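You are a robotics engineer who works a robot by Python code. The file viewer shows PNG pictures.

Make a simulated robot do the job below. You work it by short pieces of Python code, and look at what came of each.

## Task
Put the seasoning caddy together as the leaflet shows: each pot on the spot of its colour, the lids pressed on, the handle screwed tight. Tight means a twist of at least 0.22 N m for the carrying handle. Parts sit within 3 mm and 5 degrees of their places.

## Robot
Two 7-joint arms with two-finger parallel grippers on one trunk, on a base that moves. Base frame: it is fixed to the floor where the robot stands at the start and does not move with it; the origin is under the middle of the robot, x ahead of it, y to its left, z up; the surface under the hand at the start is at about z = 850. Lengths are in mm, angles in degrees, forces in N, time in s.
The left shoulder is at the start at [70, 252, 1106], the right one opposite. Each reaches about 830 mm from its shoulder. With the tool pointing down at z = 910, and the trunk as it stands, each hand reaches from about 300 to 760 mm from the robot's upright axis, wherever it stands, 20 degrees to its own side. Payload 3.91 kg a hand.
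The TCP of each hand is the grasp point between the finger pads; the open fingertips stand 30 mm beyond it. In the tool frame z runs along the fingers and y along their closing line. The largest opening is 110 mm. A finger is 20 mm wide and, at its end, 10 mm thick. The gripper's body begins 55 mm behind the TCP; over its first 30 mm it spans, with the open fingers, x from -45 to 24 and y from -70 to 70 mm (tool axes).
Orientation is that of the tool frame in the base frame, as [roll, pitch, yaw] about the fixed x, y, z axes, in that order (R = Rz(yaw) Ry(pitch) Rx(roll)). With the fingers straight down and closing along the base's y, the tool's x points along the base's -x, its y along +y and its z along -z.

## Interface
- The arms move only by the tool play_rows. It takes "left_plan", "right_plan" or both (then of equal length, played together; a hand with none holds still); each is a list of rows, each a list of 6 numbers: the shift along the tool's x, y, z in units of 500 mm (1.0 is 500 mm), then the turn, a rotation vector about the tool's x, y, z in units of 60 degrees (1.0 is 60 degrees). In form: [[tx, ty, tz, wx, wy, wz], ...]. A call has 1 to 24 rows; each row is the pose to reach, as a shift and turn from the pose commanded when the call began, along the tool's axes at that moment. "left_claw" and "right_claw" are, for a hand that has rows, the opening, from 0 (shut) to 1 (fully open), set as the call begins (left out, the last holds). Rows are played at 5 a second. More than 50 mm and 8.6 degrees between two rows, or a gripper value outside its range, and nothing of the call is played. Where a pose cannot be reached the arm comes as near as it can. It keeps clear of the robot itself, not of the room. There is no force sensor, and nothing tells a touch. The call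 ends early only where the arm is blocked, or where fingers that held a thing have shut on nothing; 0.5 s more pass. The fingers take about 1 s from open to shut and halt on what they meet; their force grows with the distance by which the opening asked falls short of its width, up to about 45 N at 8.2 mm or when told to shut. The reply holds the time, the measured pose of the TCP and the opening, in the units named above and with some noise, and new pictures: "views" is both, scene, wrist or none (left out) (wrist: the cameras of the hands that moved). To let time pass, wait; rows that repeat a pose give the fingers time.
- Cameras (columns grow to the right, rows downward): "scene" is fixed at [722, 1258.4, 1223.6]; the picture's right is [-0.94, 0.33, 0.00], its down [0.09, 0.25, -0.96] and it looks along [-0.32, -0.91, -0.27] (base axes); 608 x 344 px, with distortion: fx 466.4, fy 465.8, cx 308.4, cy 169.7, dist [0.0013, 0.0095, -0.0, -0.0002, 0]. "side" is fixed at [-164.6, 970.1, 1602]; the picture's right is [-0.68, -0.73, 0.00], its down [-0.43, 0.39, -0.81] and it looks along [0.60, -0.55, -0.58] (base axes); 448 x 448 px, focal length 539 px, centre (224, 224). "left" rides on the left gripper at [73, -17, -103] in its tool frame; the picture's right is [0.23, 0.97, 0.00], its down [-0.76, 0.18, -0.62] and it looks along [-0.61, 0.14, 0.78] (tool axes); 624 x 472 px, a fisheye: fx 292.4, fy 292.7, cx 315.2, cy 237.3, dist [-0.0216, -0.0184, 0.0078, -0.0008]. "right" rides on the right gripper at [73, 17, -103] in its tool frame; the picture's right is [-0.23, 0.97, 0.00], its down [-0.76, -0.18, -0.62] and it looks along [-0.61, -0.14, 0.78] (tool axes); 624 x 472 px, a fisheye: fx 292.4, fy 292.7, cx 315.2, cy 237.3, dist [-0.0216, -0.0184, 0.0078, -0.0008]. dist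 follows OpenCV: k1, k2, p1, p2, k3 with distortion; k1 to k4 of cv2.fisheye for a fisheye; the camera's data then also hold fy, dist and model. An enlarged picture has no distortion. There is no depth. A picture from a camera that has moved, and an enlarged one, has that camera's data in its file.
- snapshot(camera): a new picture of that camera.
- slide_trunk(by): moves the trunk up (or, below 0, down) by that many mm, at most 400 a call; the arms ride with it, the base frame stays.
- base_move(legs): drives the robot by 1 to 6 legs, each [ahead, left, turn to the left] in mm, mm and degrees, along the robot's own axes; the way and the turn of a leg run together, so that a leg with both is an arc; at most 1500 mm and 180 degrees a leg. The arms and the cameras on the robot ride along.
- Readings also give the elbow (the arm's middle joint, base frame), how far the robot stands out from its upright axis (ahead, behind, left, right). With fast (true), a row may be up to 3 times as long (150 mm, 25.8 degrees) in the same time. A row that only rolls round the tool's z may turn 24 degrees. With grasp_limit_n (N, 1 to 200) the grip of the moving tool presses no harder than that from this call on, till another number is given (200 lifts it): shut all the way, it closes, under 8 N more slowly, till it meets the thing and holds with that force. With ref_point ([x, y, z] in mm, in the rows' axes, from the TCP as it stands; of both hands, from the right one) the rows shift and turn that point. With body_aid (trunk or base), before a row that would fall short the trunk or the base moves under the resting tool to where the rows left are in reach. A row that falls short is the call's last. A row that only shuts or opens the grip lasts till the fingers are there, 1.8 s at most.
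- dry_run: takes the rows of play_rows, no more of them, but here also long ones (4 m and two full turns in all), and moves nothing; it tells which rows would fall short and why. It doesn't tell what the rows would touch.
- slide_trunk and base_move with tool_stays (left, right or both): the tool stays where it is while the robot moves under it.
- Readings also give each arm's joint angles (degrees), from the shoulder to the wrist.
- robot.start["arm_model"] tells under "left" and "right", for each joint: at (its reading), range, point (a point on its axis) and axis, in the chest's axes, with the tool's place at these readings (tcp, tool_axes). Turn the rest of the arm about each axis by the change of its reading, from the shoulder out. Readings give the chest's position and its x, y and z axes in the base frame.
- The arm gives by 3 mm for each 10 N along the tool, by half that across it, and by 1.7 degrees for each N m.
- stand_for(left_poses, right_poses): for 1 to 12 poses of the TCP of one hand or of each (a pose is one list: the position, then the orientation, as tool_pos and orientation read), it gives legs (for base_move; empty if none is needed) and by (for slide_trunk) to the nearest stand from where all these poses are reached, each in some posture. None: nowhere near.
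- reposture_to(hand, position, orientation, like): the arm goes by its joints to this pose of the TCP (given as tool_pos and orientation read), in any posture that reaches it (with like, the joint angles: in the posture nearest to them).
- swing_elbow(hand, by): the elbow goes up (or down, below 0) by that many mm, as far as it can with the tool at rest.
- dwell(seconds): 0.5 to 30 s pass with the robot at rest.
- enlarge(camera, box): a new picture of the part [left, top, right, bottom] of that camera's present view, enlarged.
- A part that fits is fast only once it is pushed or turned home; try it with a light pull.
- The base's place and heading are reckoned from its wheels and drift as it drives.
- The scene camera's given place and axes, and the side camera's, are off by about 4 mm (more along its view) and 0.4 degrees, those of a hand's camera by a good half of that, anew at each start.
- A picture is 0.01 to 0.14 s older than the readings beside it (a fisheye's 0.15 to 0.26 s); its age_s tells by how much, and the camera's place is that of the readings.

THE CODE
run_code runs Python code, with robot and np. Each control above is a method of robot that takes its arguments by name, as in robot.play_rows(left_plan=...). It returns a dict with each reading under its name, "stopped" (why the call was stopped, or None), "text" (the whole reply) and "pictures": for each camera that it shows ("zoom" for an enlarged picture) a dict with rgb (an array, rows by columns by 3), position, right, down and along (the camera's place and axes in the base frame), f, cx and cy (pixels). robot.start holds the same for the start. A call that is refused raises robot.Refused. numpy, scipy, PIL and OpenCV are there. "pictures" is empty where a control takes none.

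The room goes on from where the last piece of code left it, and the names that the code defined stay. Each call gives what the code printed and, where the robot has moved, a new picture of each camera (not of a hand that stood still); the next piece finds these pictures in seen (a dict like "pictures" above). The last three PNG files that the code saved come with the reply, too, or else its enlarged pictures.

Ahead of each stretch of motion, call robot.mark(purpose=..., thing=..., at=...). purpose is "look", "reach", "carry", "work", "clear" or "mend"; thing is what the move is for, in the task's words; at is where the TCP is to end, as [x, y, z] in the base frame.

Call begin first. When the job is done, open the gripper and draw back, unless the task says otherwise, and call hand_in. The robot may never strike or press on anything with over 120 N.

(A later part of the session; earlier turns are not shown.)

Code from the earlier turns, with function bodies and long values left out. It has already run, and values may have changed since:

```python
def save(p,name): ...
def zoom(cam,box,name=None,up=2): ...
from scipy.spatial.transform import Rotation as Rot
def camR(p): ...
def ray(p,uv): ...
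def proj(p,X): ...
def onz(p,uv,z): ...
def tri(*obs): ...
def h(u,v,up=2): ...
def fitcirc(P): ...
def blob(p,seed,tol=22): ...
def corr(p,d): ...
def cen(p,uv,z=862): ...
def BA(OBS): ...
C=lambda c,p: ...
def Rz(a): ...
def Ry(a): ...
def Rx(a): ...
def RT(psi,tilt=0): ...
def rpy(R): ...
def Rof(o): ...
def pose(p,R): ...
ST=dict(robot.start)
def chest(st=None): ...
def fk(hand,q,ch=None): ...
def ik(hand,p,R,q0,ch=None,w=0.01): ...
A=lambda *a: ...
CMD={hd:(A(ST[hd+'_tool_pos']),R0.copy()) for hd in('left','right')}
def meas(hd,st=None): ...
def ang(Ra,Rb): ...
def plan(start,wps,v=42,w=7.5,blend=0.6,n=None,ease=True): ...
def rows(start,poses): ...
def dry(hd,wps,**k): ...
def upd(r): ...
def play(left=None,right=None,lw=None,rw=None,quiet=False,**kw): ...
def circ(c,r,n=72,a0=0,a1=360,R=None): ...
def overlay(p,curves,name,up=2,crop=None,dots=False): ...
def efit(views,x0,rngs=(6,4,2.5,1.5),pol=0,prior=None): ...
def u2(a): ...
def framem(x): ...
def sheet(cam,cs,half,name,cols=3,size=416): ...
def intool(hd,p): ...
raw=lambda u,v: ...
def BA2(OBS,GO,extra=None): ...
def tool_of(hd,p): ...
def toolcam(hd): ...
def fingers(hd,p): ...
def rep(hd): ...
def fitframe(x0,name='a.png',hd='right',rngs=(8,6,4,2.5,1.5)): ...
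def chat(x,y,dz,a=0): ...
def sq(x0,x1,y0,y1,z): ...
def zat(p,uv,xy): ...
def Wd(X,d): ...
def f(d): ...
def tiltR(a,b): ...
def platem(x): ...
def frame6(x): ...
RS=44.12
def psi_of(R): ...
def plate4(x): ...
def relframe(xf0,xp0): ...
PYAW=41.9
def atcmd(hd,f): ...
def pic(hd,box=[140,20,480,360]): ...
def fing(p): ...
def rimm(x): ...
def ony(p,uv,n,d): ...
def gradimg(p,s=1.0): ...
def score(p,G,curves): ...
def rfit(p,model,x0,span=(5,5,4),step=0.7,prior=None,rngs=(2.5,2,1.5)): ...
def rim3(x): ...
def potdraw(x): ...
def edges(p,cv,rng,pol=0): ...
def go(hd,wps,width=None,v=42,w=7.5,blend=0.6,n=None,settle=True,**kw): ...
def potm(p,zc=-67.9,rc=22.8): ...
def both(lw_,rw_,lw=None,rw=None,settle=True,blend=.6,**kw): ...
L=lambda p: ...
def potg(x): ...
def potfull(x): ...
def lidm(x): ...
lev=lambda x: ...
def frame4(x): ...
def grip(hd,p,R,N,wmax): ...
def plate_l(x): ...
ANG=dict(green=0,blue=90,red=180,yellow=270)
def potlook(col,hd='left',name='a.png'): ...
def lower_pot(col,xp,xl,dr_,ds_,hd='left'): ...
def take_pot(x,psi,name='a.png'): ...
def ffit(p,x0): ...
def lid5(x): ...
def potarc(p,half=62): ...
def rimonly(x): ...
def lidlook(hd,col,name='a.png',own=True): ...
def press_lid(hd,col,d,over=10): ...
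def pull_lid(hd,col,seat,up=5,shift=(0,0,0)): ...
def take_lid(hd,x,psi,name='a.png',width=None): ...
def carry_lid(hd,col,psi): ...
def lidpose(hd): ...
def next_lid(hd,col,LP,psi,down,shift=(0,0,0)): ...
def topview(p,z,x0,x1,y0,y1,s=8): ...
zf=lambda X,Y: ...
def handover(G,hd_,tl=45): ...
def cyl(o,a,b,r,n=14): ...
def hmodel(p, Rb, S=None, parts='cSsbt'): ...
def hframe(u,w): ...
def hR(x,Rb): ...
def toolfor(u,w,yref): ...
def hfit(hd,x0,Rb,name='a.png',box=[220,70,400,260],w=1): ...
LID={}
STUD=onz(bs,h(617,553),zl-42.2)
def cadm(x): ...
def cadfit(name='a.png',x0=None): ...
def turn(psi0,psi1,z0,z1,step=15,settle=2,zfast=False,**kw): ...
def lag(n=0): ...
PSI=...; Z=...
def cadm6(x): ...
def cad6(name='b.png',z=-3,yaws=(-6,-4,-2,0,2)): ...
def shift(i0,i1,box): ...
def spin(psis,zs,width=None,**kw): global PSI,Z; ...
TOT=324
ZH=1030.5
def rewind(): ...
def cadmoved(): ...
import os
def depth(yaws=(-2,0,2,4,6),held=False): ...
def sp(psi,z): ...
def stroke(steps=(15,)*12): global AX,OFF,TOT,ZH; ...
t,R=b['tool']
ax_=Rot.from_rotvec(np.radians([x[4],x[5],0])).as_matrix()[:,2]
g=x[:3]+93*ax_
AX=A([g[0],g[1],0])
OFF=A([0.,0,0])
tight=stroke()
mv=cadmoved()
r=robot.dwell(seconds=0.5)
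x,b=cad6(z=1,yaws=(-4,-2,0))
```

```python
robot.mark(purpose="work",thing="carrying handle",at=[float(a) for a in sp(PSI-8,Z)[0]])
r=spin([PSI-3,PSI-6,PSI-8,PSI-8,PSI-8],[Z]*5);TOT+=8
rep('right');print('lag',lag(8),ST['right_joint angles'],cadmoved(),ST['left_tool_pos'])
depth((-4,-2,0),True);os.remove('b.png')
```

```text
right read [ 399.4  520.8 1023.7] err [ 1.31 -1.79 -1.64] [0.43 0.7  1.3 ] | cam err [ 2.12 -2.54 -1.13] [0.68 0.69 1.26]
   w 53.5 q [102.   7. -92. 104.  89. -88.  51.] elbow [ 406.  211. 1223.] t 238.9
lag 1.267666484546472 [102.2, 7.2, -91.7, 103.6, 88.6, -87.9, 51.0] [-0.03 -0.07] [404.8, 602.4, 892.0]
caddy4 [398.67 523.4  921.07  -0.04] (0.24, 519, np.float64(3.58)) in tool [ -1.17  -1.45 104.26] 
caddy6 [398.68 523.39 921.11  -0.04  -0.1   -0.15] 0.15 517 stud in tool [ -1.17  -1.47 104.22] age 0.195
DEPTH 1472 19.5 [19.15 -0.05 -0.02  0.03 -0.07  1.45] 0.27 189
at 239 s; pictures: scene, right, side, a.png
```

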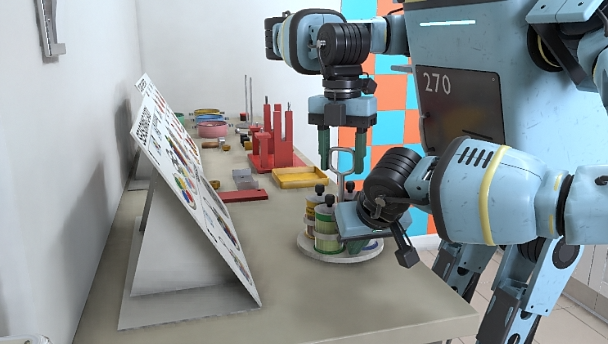

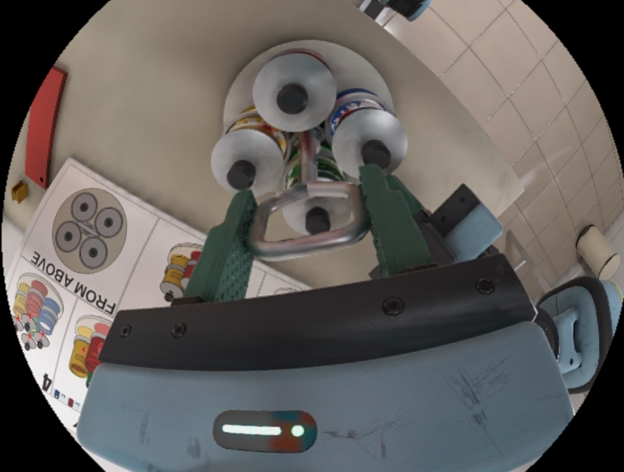

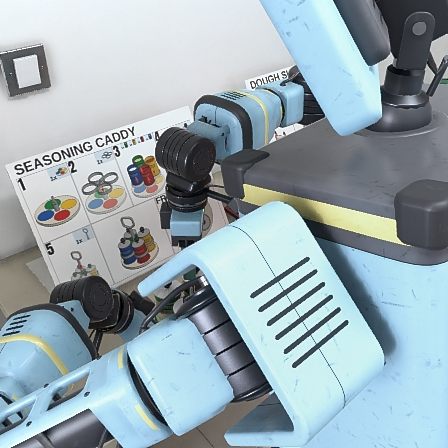

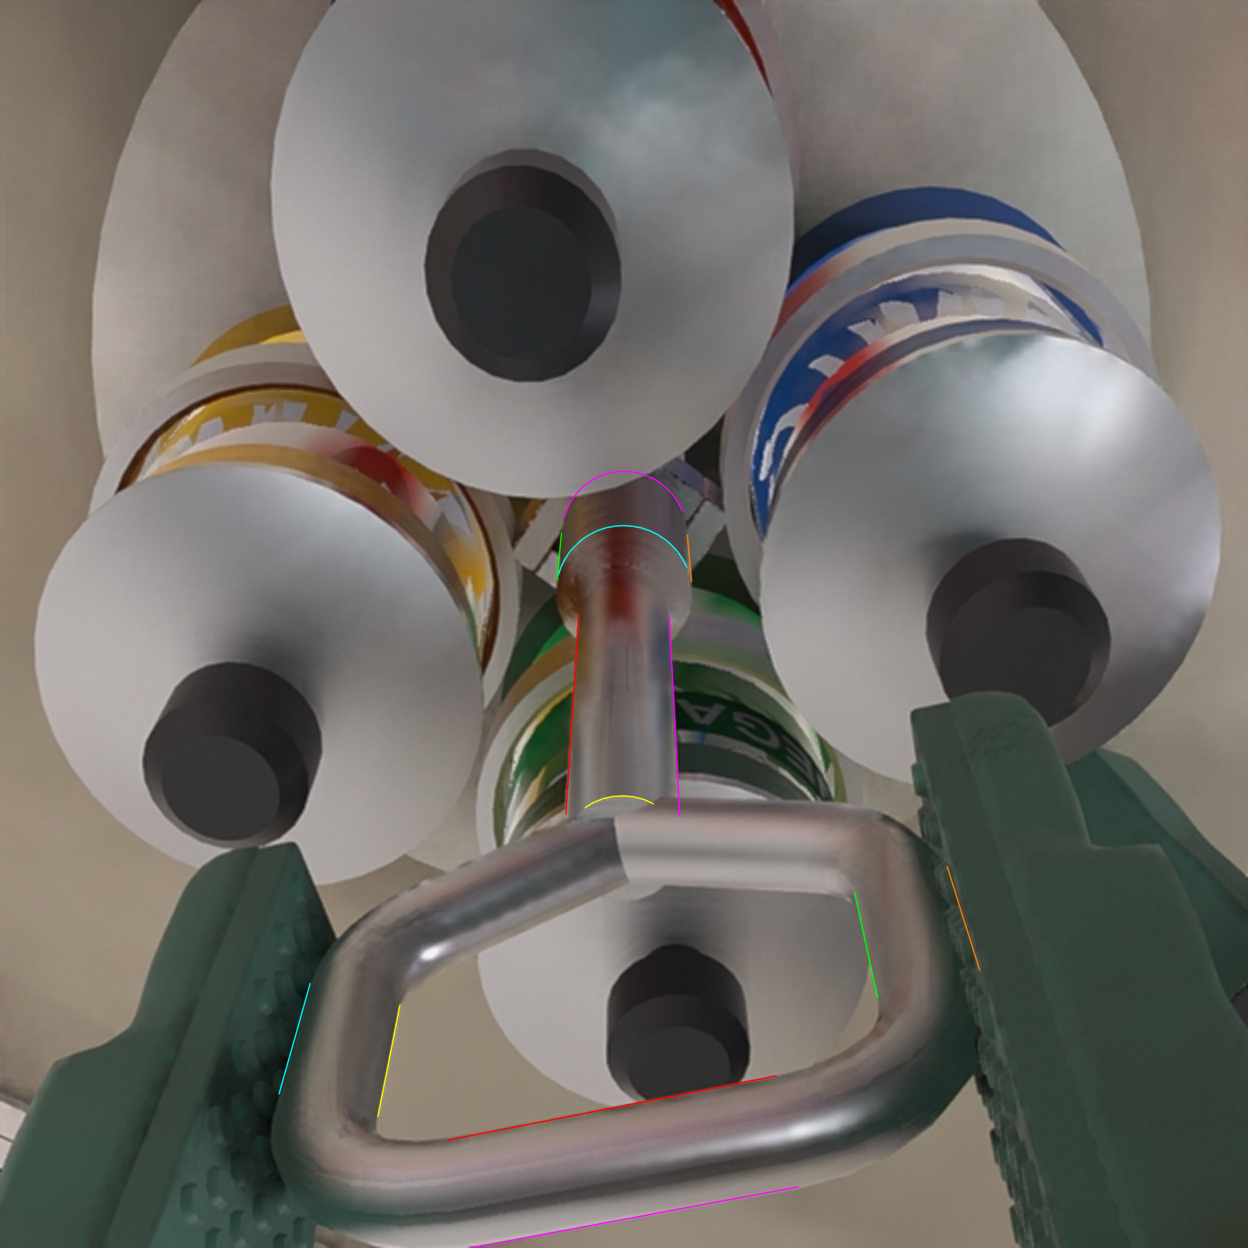

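```python
pr,Rr=CMD['right'];pl,Rl=CMD['left']
pr1=A([pr[0],pr[1],1115.]);pl0=pl+A([0,1,10.]);pl1=pl0-Rl[:,2]*45+A([0,25,0])
dry('right',[(pr1,Rr)]);dry('left',[(pl0,Rl),(pl1,Rl)])
robot.mark(purpose="clear",thing="carrying handle",at=[float(a) for a in pr1])
r=spin([PSI],[Z],width=86)
if ST['right_width']<76: r=spin([PSI],[Z],width=86)
print('unloaded lag',lag(8),ST['right_width'],ST['right_joint angles'])
assert ST['right_width']>76
r=both([(pl0,Rl,8),(pl1,Rl,25)],[(pr1,Rr,25)])
x,b=cad6(z=1,yaws=(-2,0,2))
zS=zoom('scene',[280,120,420,275],'c.png',up=2)
```

```text
4 every row is in reach
3 every row is in reach
unloaded lag 0.17561504162645894 86.2 [102.4, 6.9, -92.0, 103.9, 87.8, -88.0, 52.7]
5 every row is in reach
left read [405.6 657.  933.4] err [ 0.03 -0.02  1.6 ] [ 0.19 -0.16  0.23] | cam err [-0.04  2.13  1.14] [ 0.11 -0.09  0.18]
   w 0.1 q [ 56.  62. -62. 120.  93. -58. -49.] elbow [ 210. 1009. 1110.] t 241.5
right read [ 400.7  521.9 1111.6] err [ 2.61 -0.69 -3.4 ] [ 0.14 -0.14  0.4 ] | cam err [ 2.53 -1.66 -2.93] [ 0.3  -0.33  0.14]
   w 86.2 q [111.   7. -84. 103.  98. -94.  52.] elbow [ 407.  214. 1274.] t 241.5
caddy4 [397.54 523.33 922.84   0.06] (0.18, 577, np.float64(3.94)) in tool [  0.95   0.94 192.16] 
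caddy6 [397.55 523.32 922.86   0.05  -0.12  -0.11] 0.11 580 stud in tool [  0.95   0.92 192.14] age 0.193
at 242 s; pictures: scene, right, left, side, b.png, c.png
```

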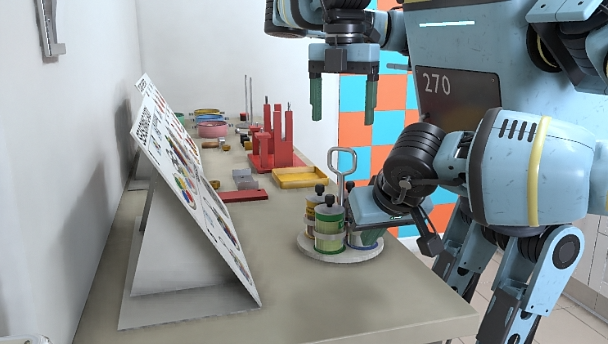

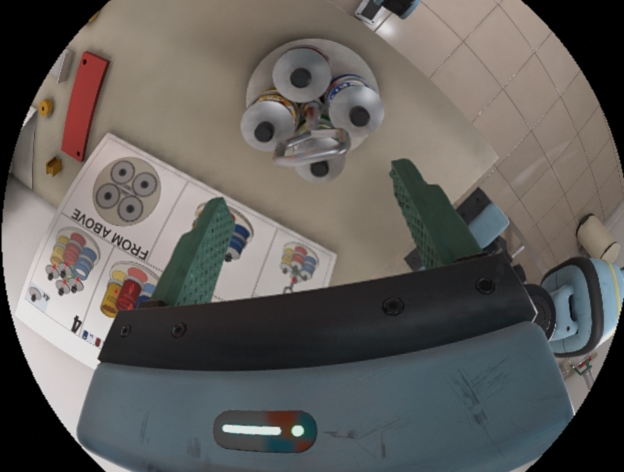

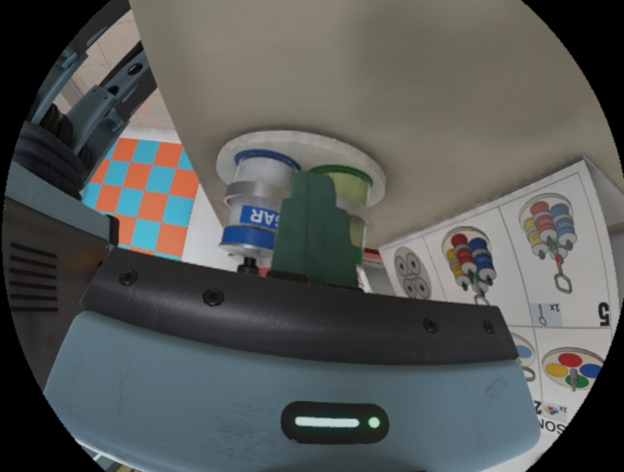

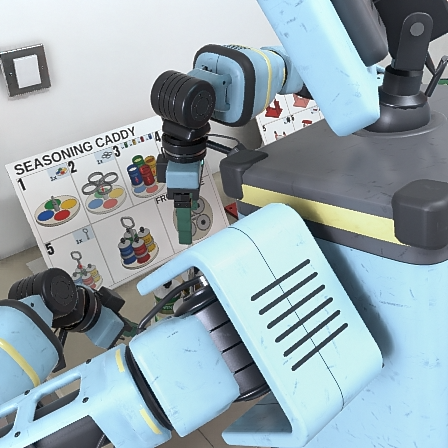

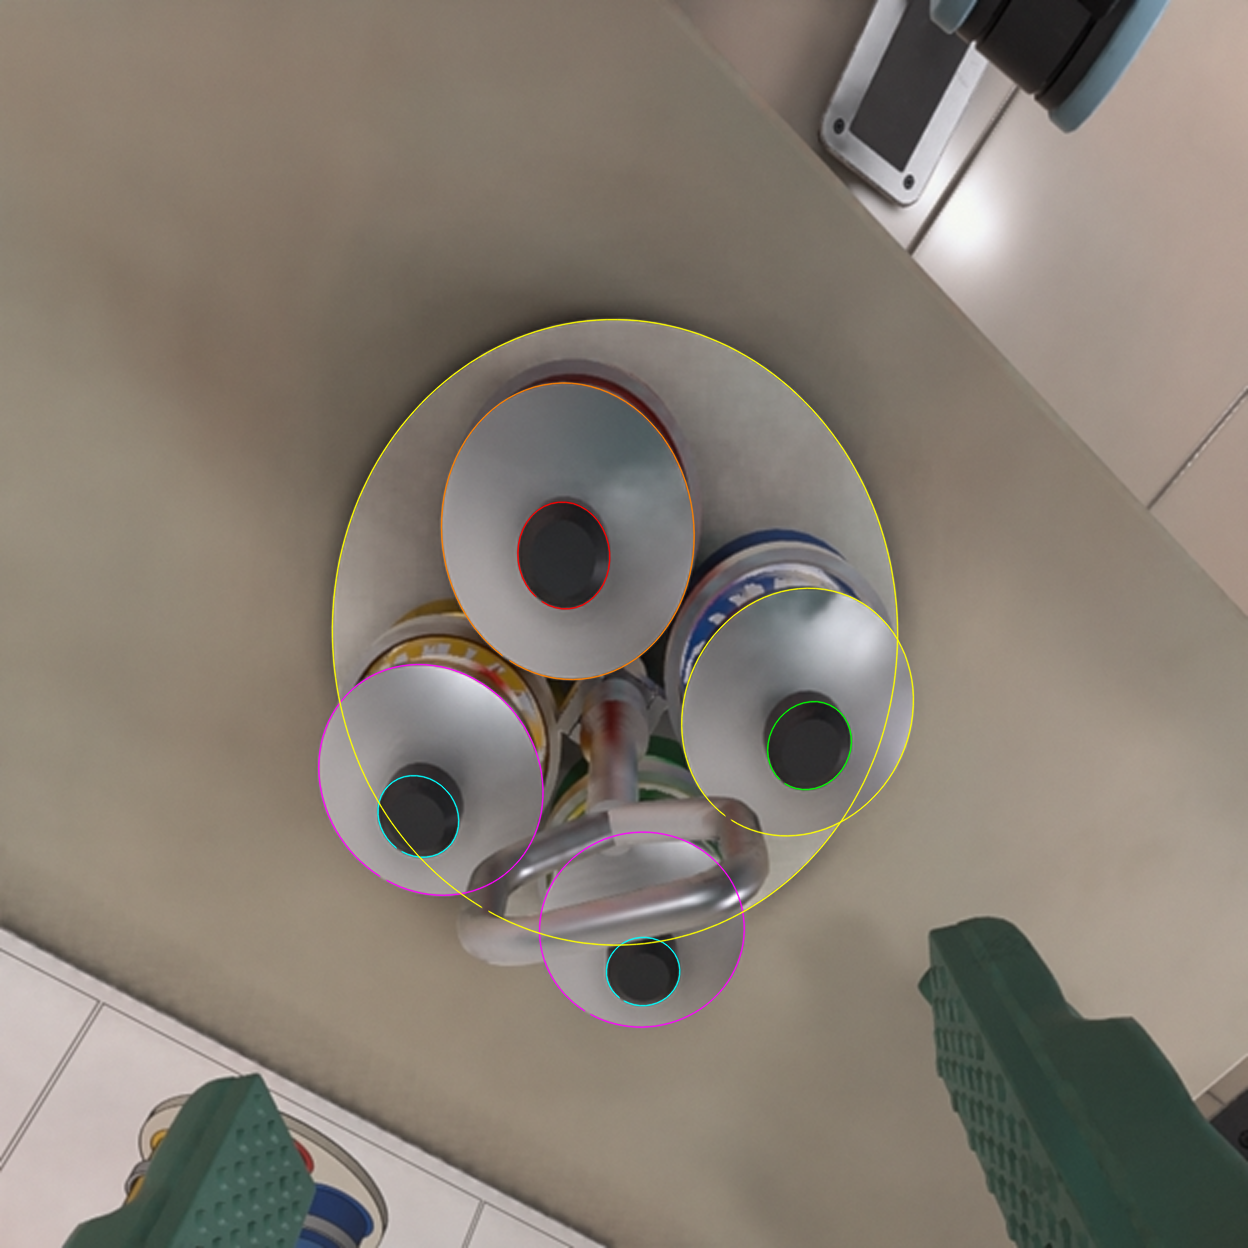

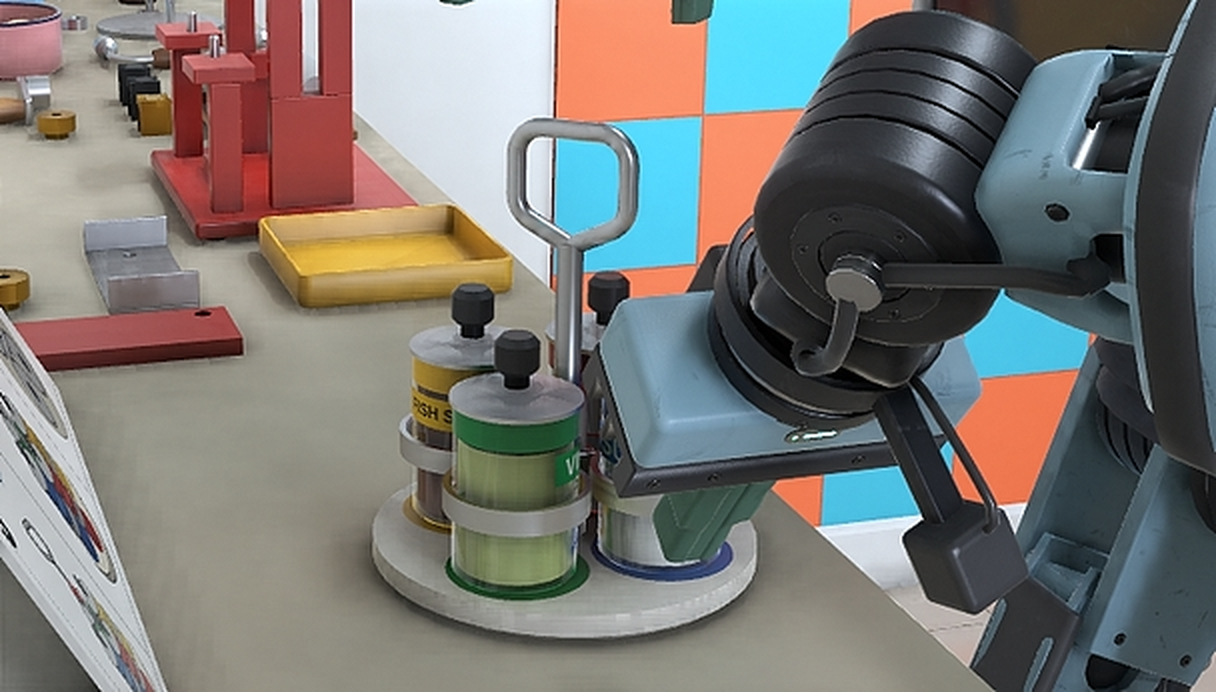

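```python
pl2=A([360,745,1050.]);pr2=A([385,440,1150.])
robot.mark(purpose="clear",thing="seasoning caddy",at=[float(a) for a in pl2])
r=both([(pl2,Rl,35)],[(pr2,Rr,35)],lw=100,rw=100)
zS=zoom('scene',[285,140,400,272],'c.png',up=2)
zoom('left',[230,110,400,280],'a.png',up=2)
zoom('side',[0,140,230,330],'b.png',up=2)
```

```text
6 every row is in reach
left read [ 360.1  746.5 1050.2] err [0.1 1.5 0.2] [-0.21 -0.22  0.19] | cam err [-0.57  1.67  0.57] [-0.18 -0.17  0.07]
   w 99.8 q [ 59.  86. -50. 130. 117. -63. -58.] elbow [ 124. 1059. 1215.] t 243.3
right read [ 388.   438.3 1147.7] err [ 3.  -1.7 -2.3] [ 0.21 -0.22  0.2 ] | cam err [ 2.11 -1.68 -2.21] [ 0.27 -0.27  0.17]
   w 100.4 q [112.  21. -80. 115. 103. -98.  52.] elbow [ 391.  130. 1286.] t 243.3
at 243 s; pictures: scene, right, left, side, c.png, a.png, b.png
```

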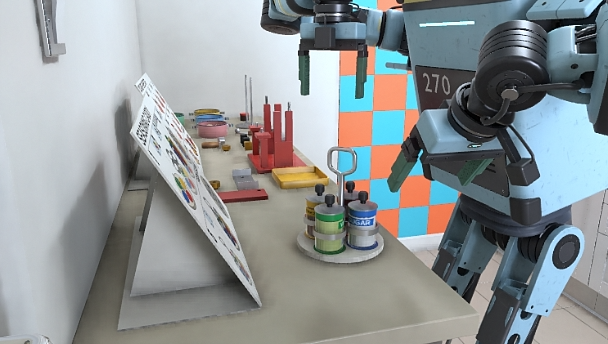

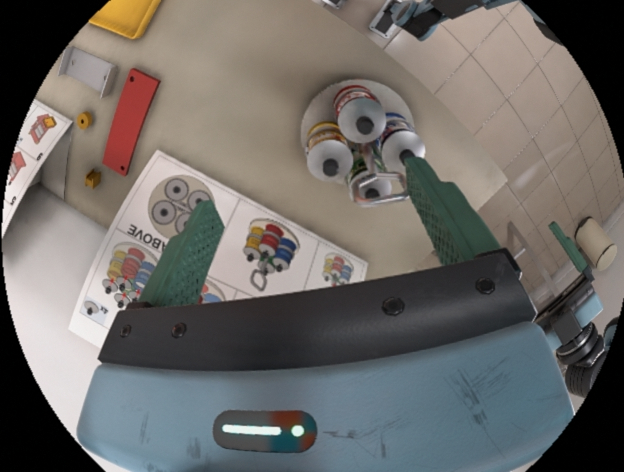

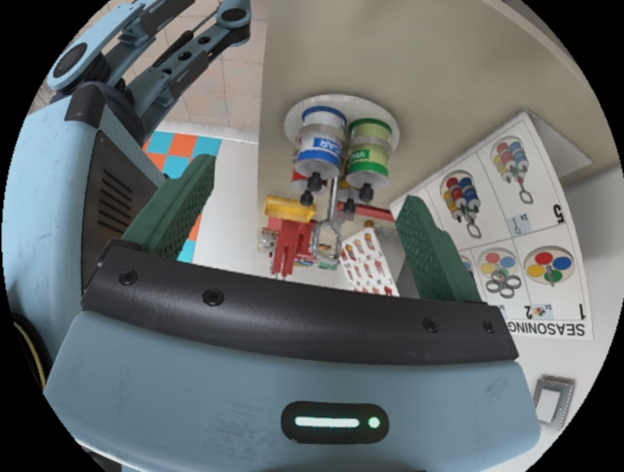

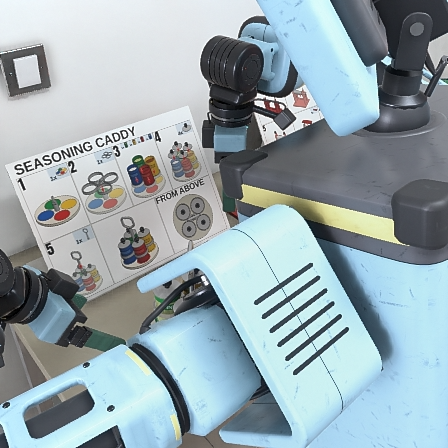

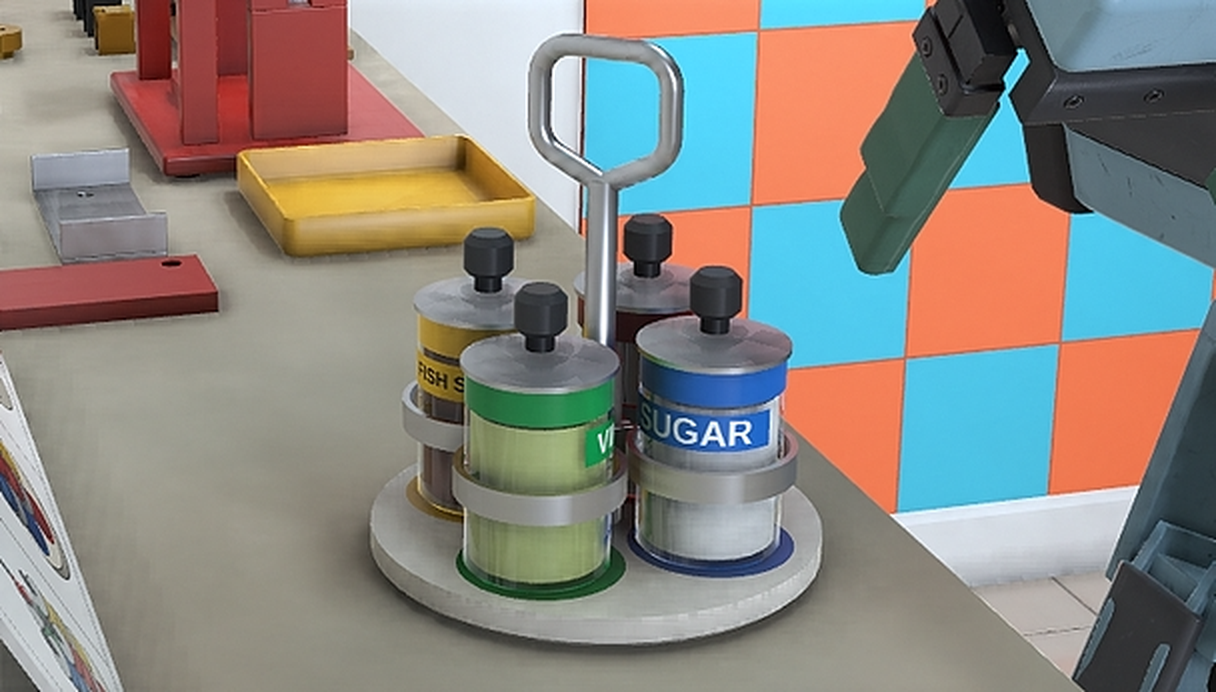

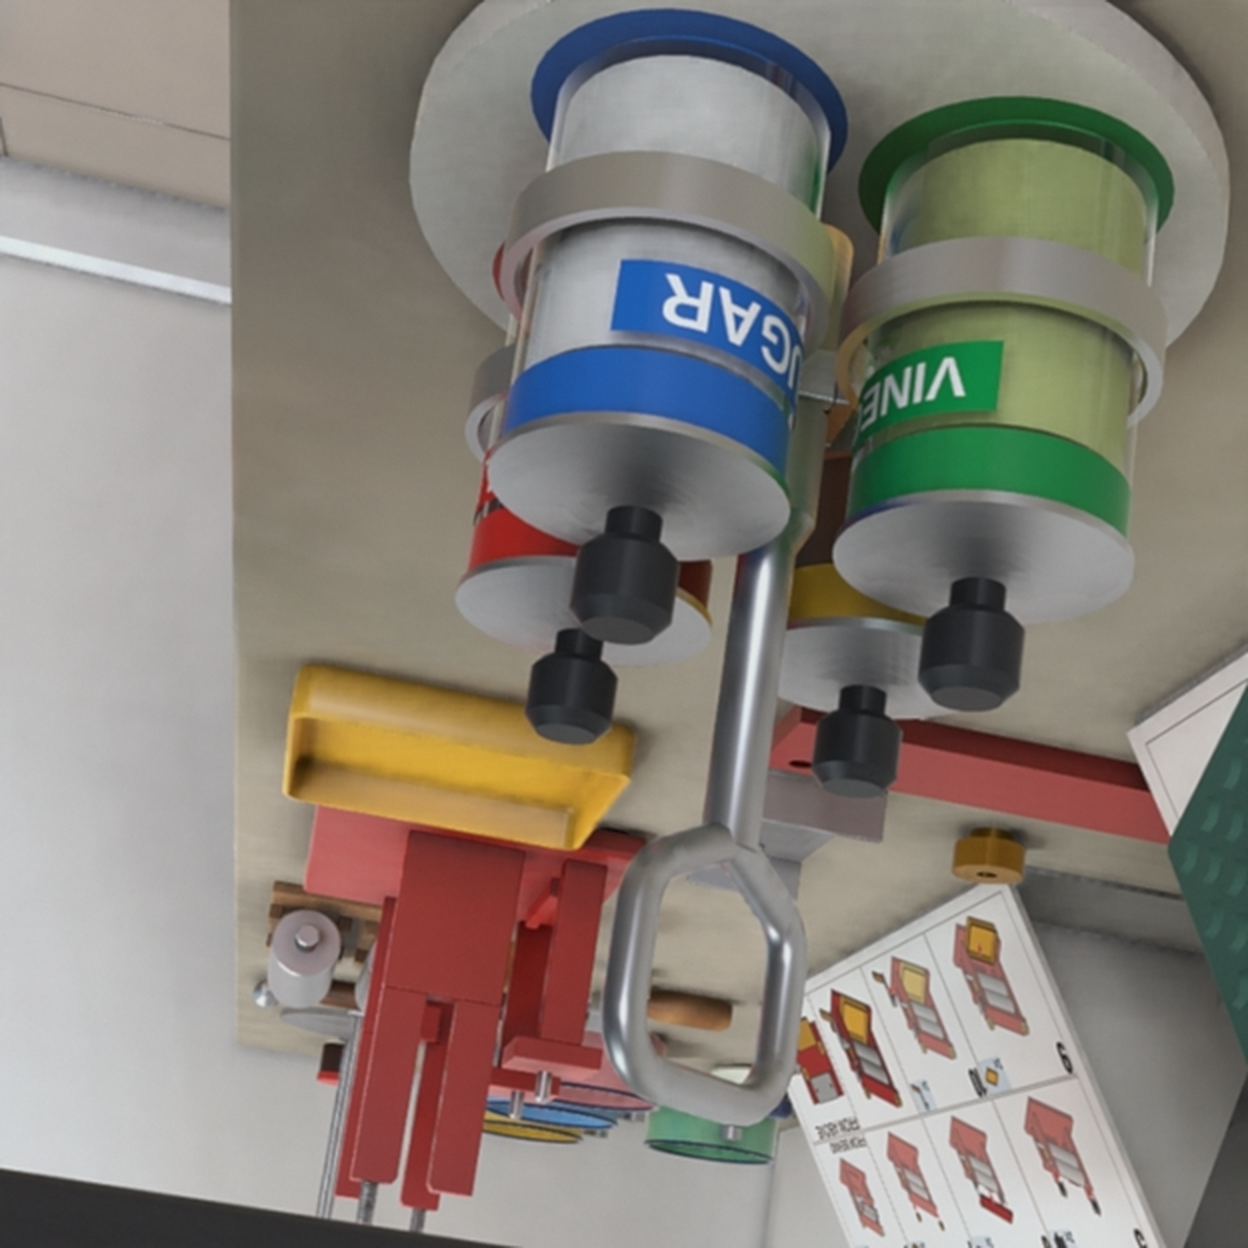

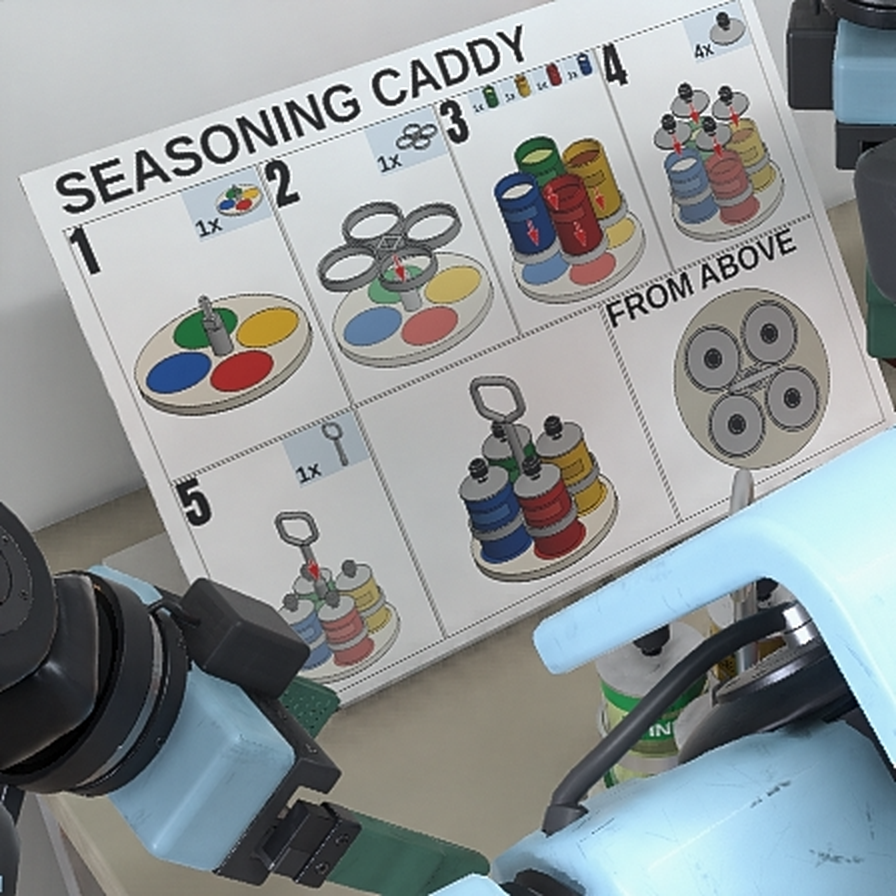

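```python
b=pic('right',[290,70,430,210])
o=rfit(b,cadm,np.r_[STUD+[-2,1,3],0],span=(3,3,4),step=.75);x=o[0];print(o)
sp_=[circ(x[:3]+[0,0,-57]+Rz(PYAW+x[3]+ANG[c])@A([RS,0,0]),29) for c in ANG]
overlay(b,cadm(x)+sp_,'a.png')
for c in ANG: print(c,(LID[c]-Rz(PYAW+ANG[c])@A([RS,0,0])).round(1))
```

```text
(array([397.77, 523.1 , 922.55,   0.03]), 0.24, 483, np.float64(3.41))
green [ 1.6 -0.4 42.1]
blue [ 1.1 -0.7 42.2]
red [ 1.2 -0.7 42.3]
yellow [-0.7 -0.5 42.2]
at 243 s; pictures: a.png
```

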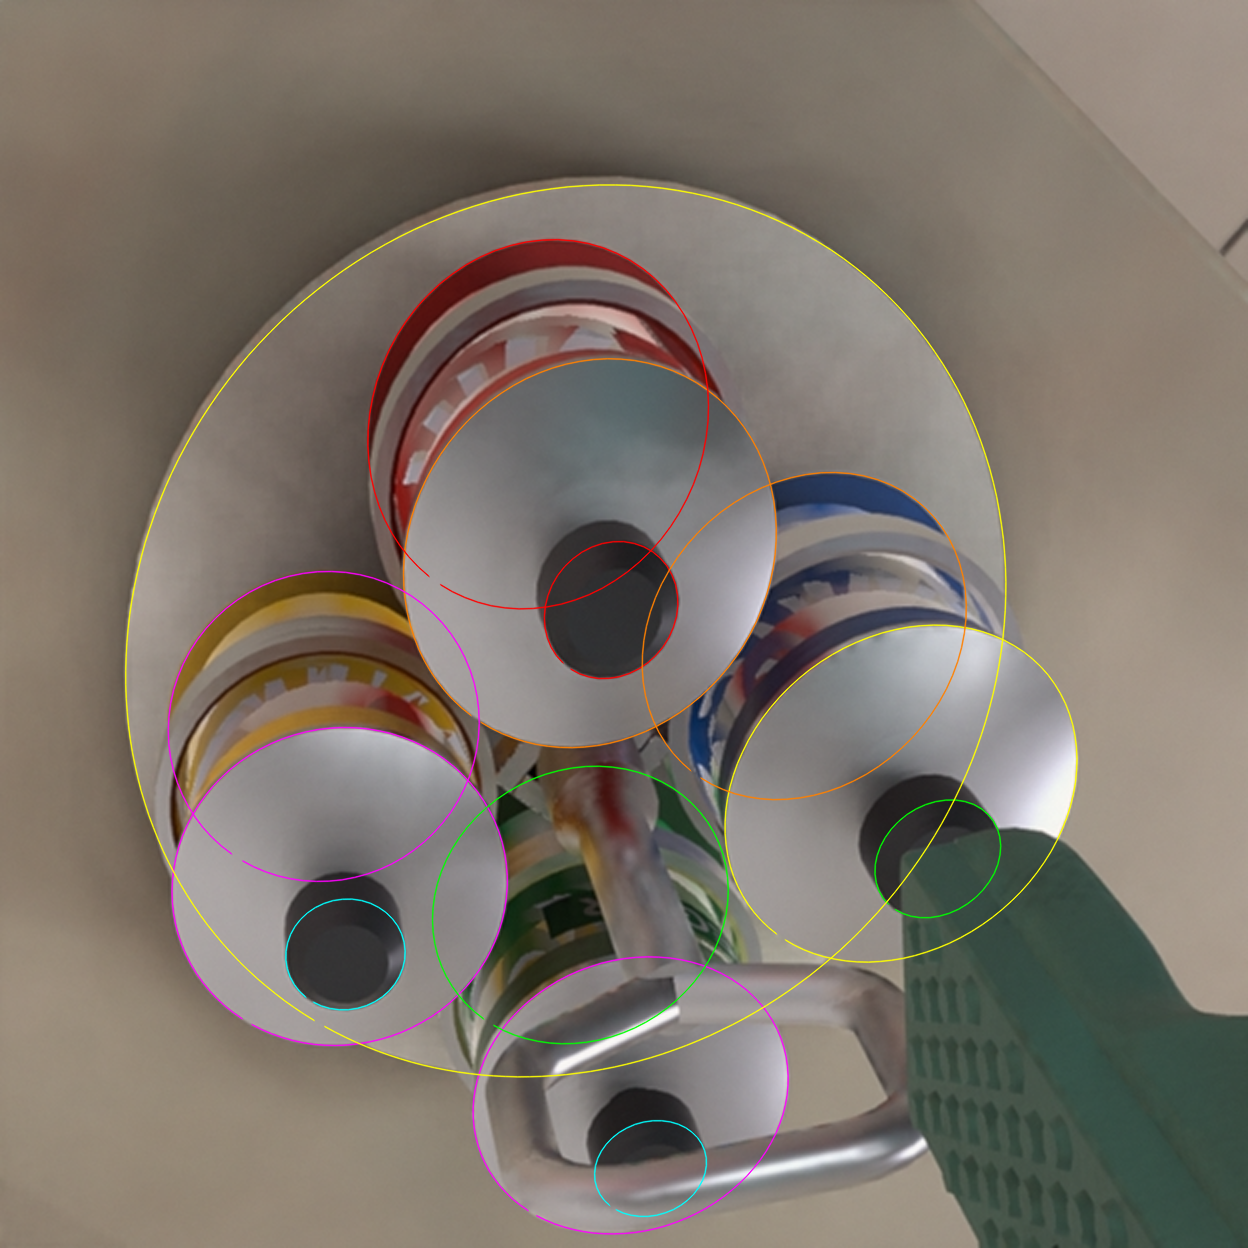

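Request:
hand_in()

```text
Handed in.
```

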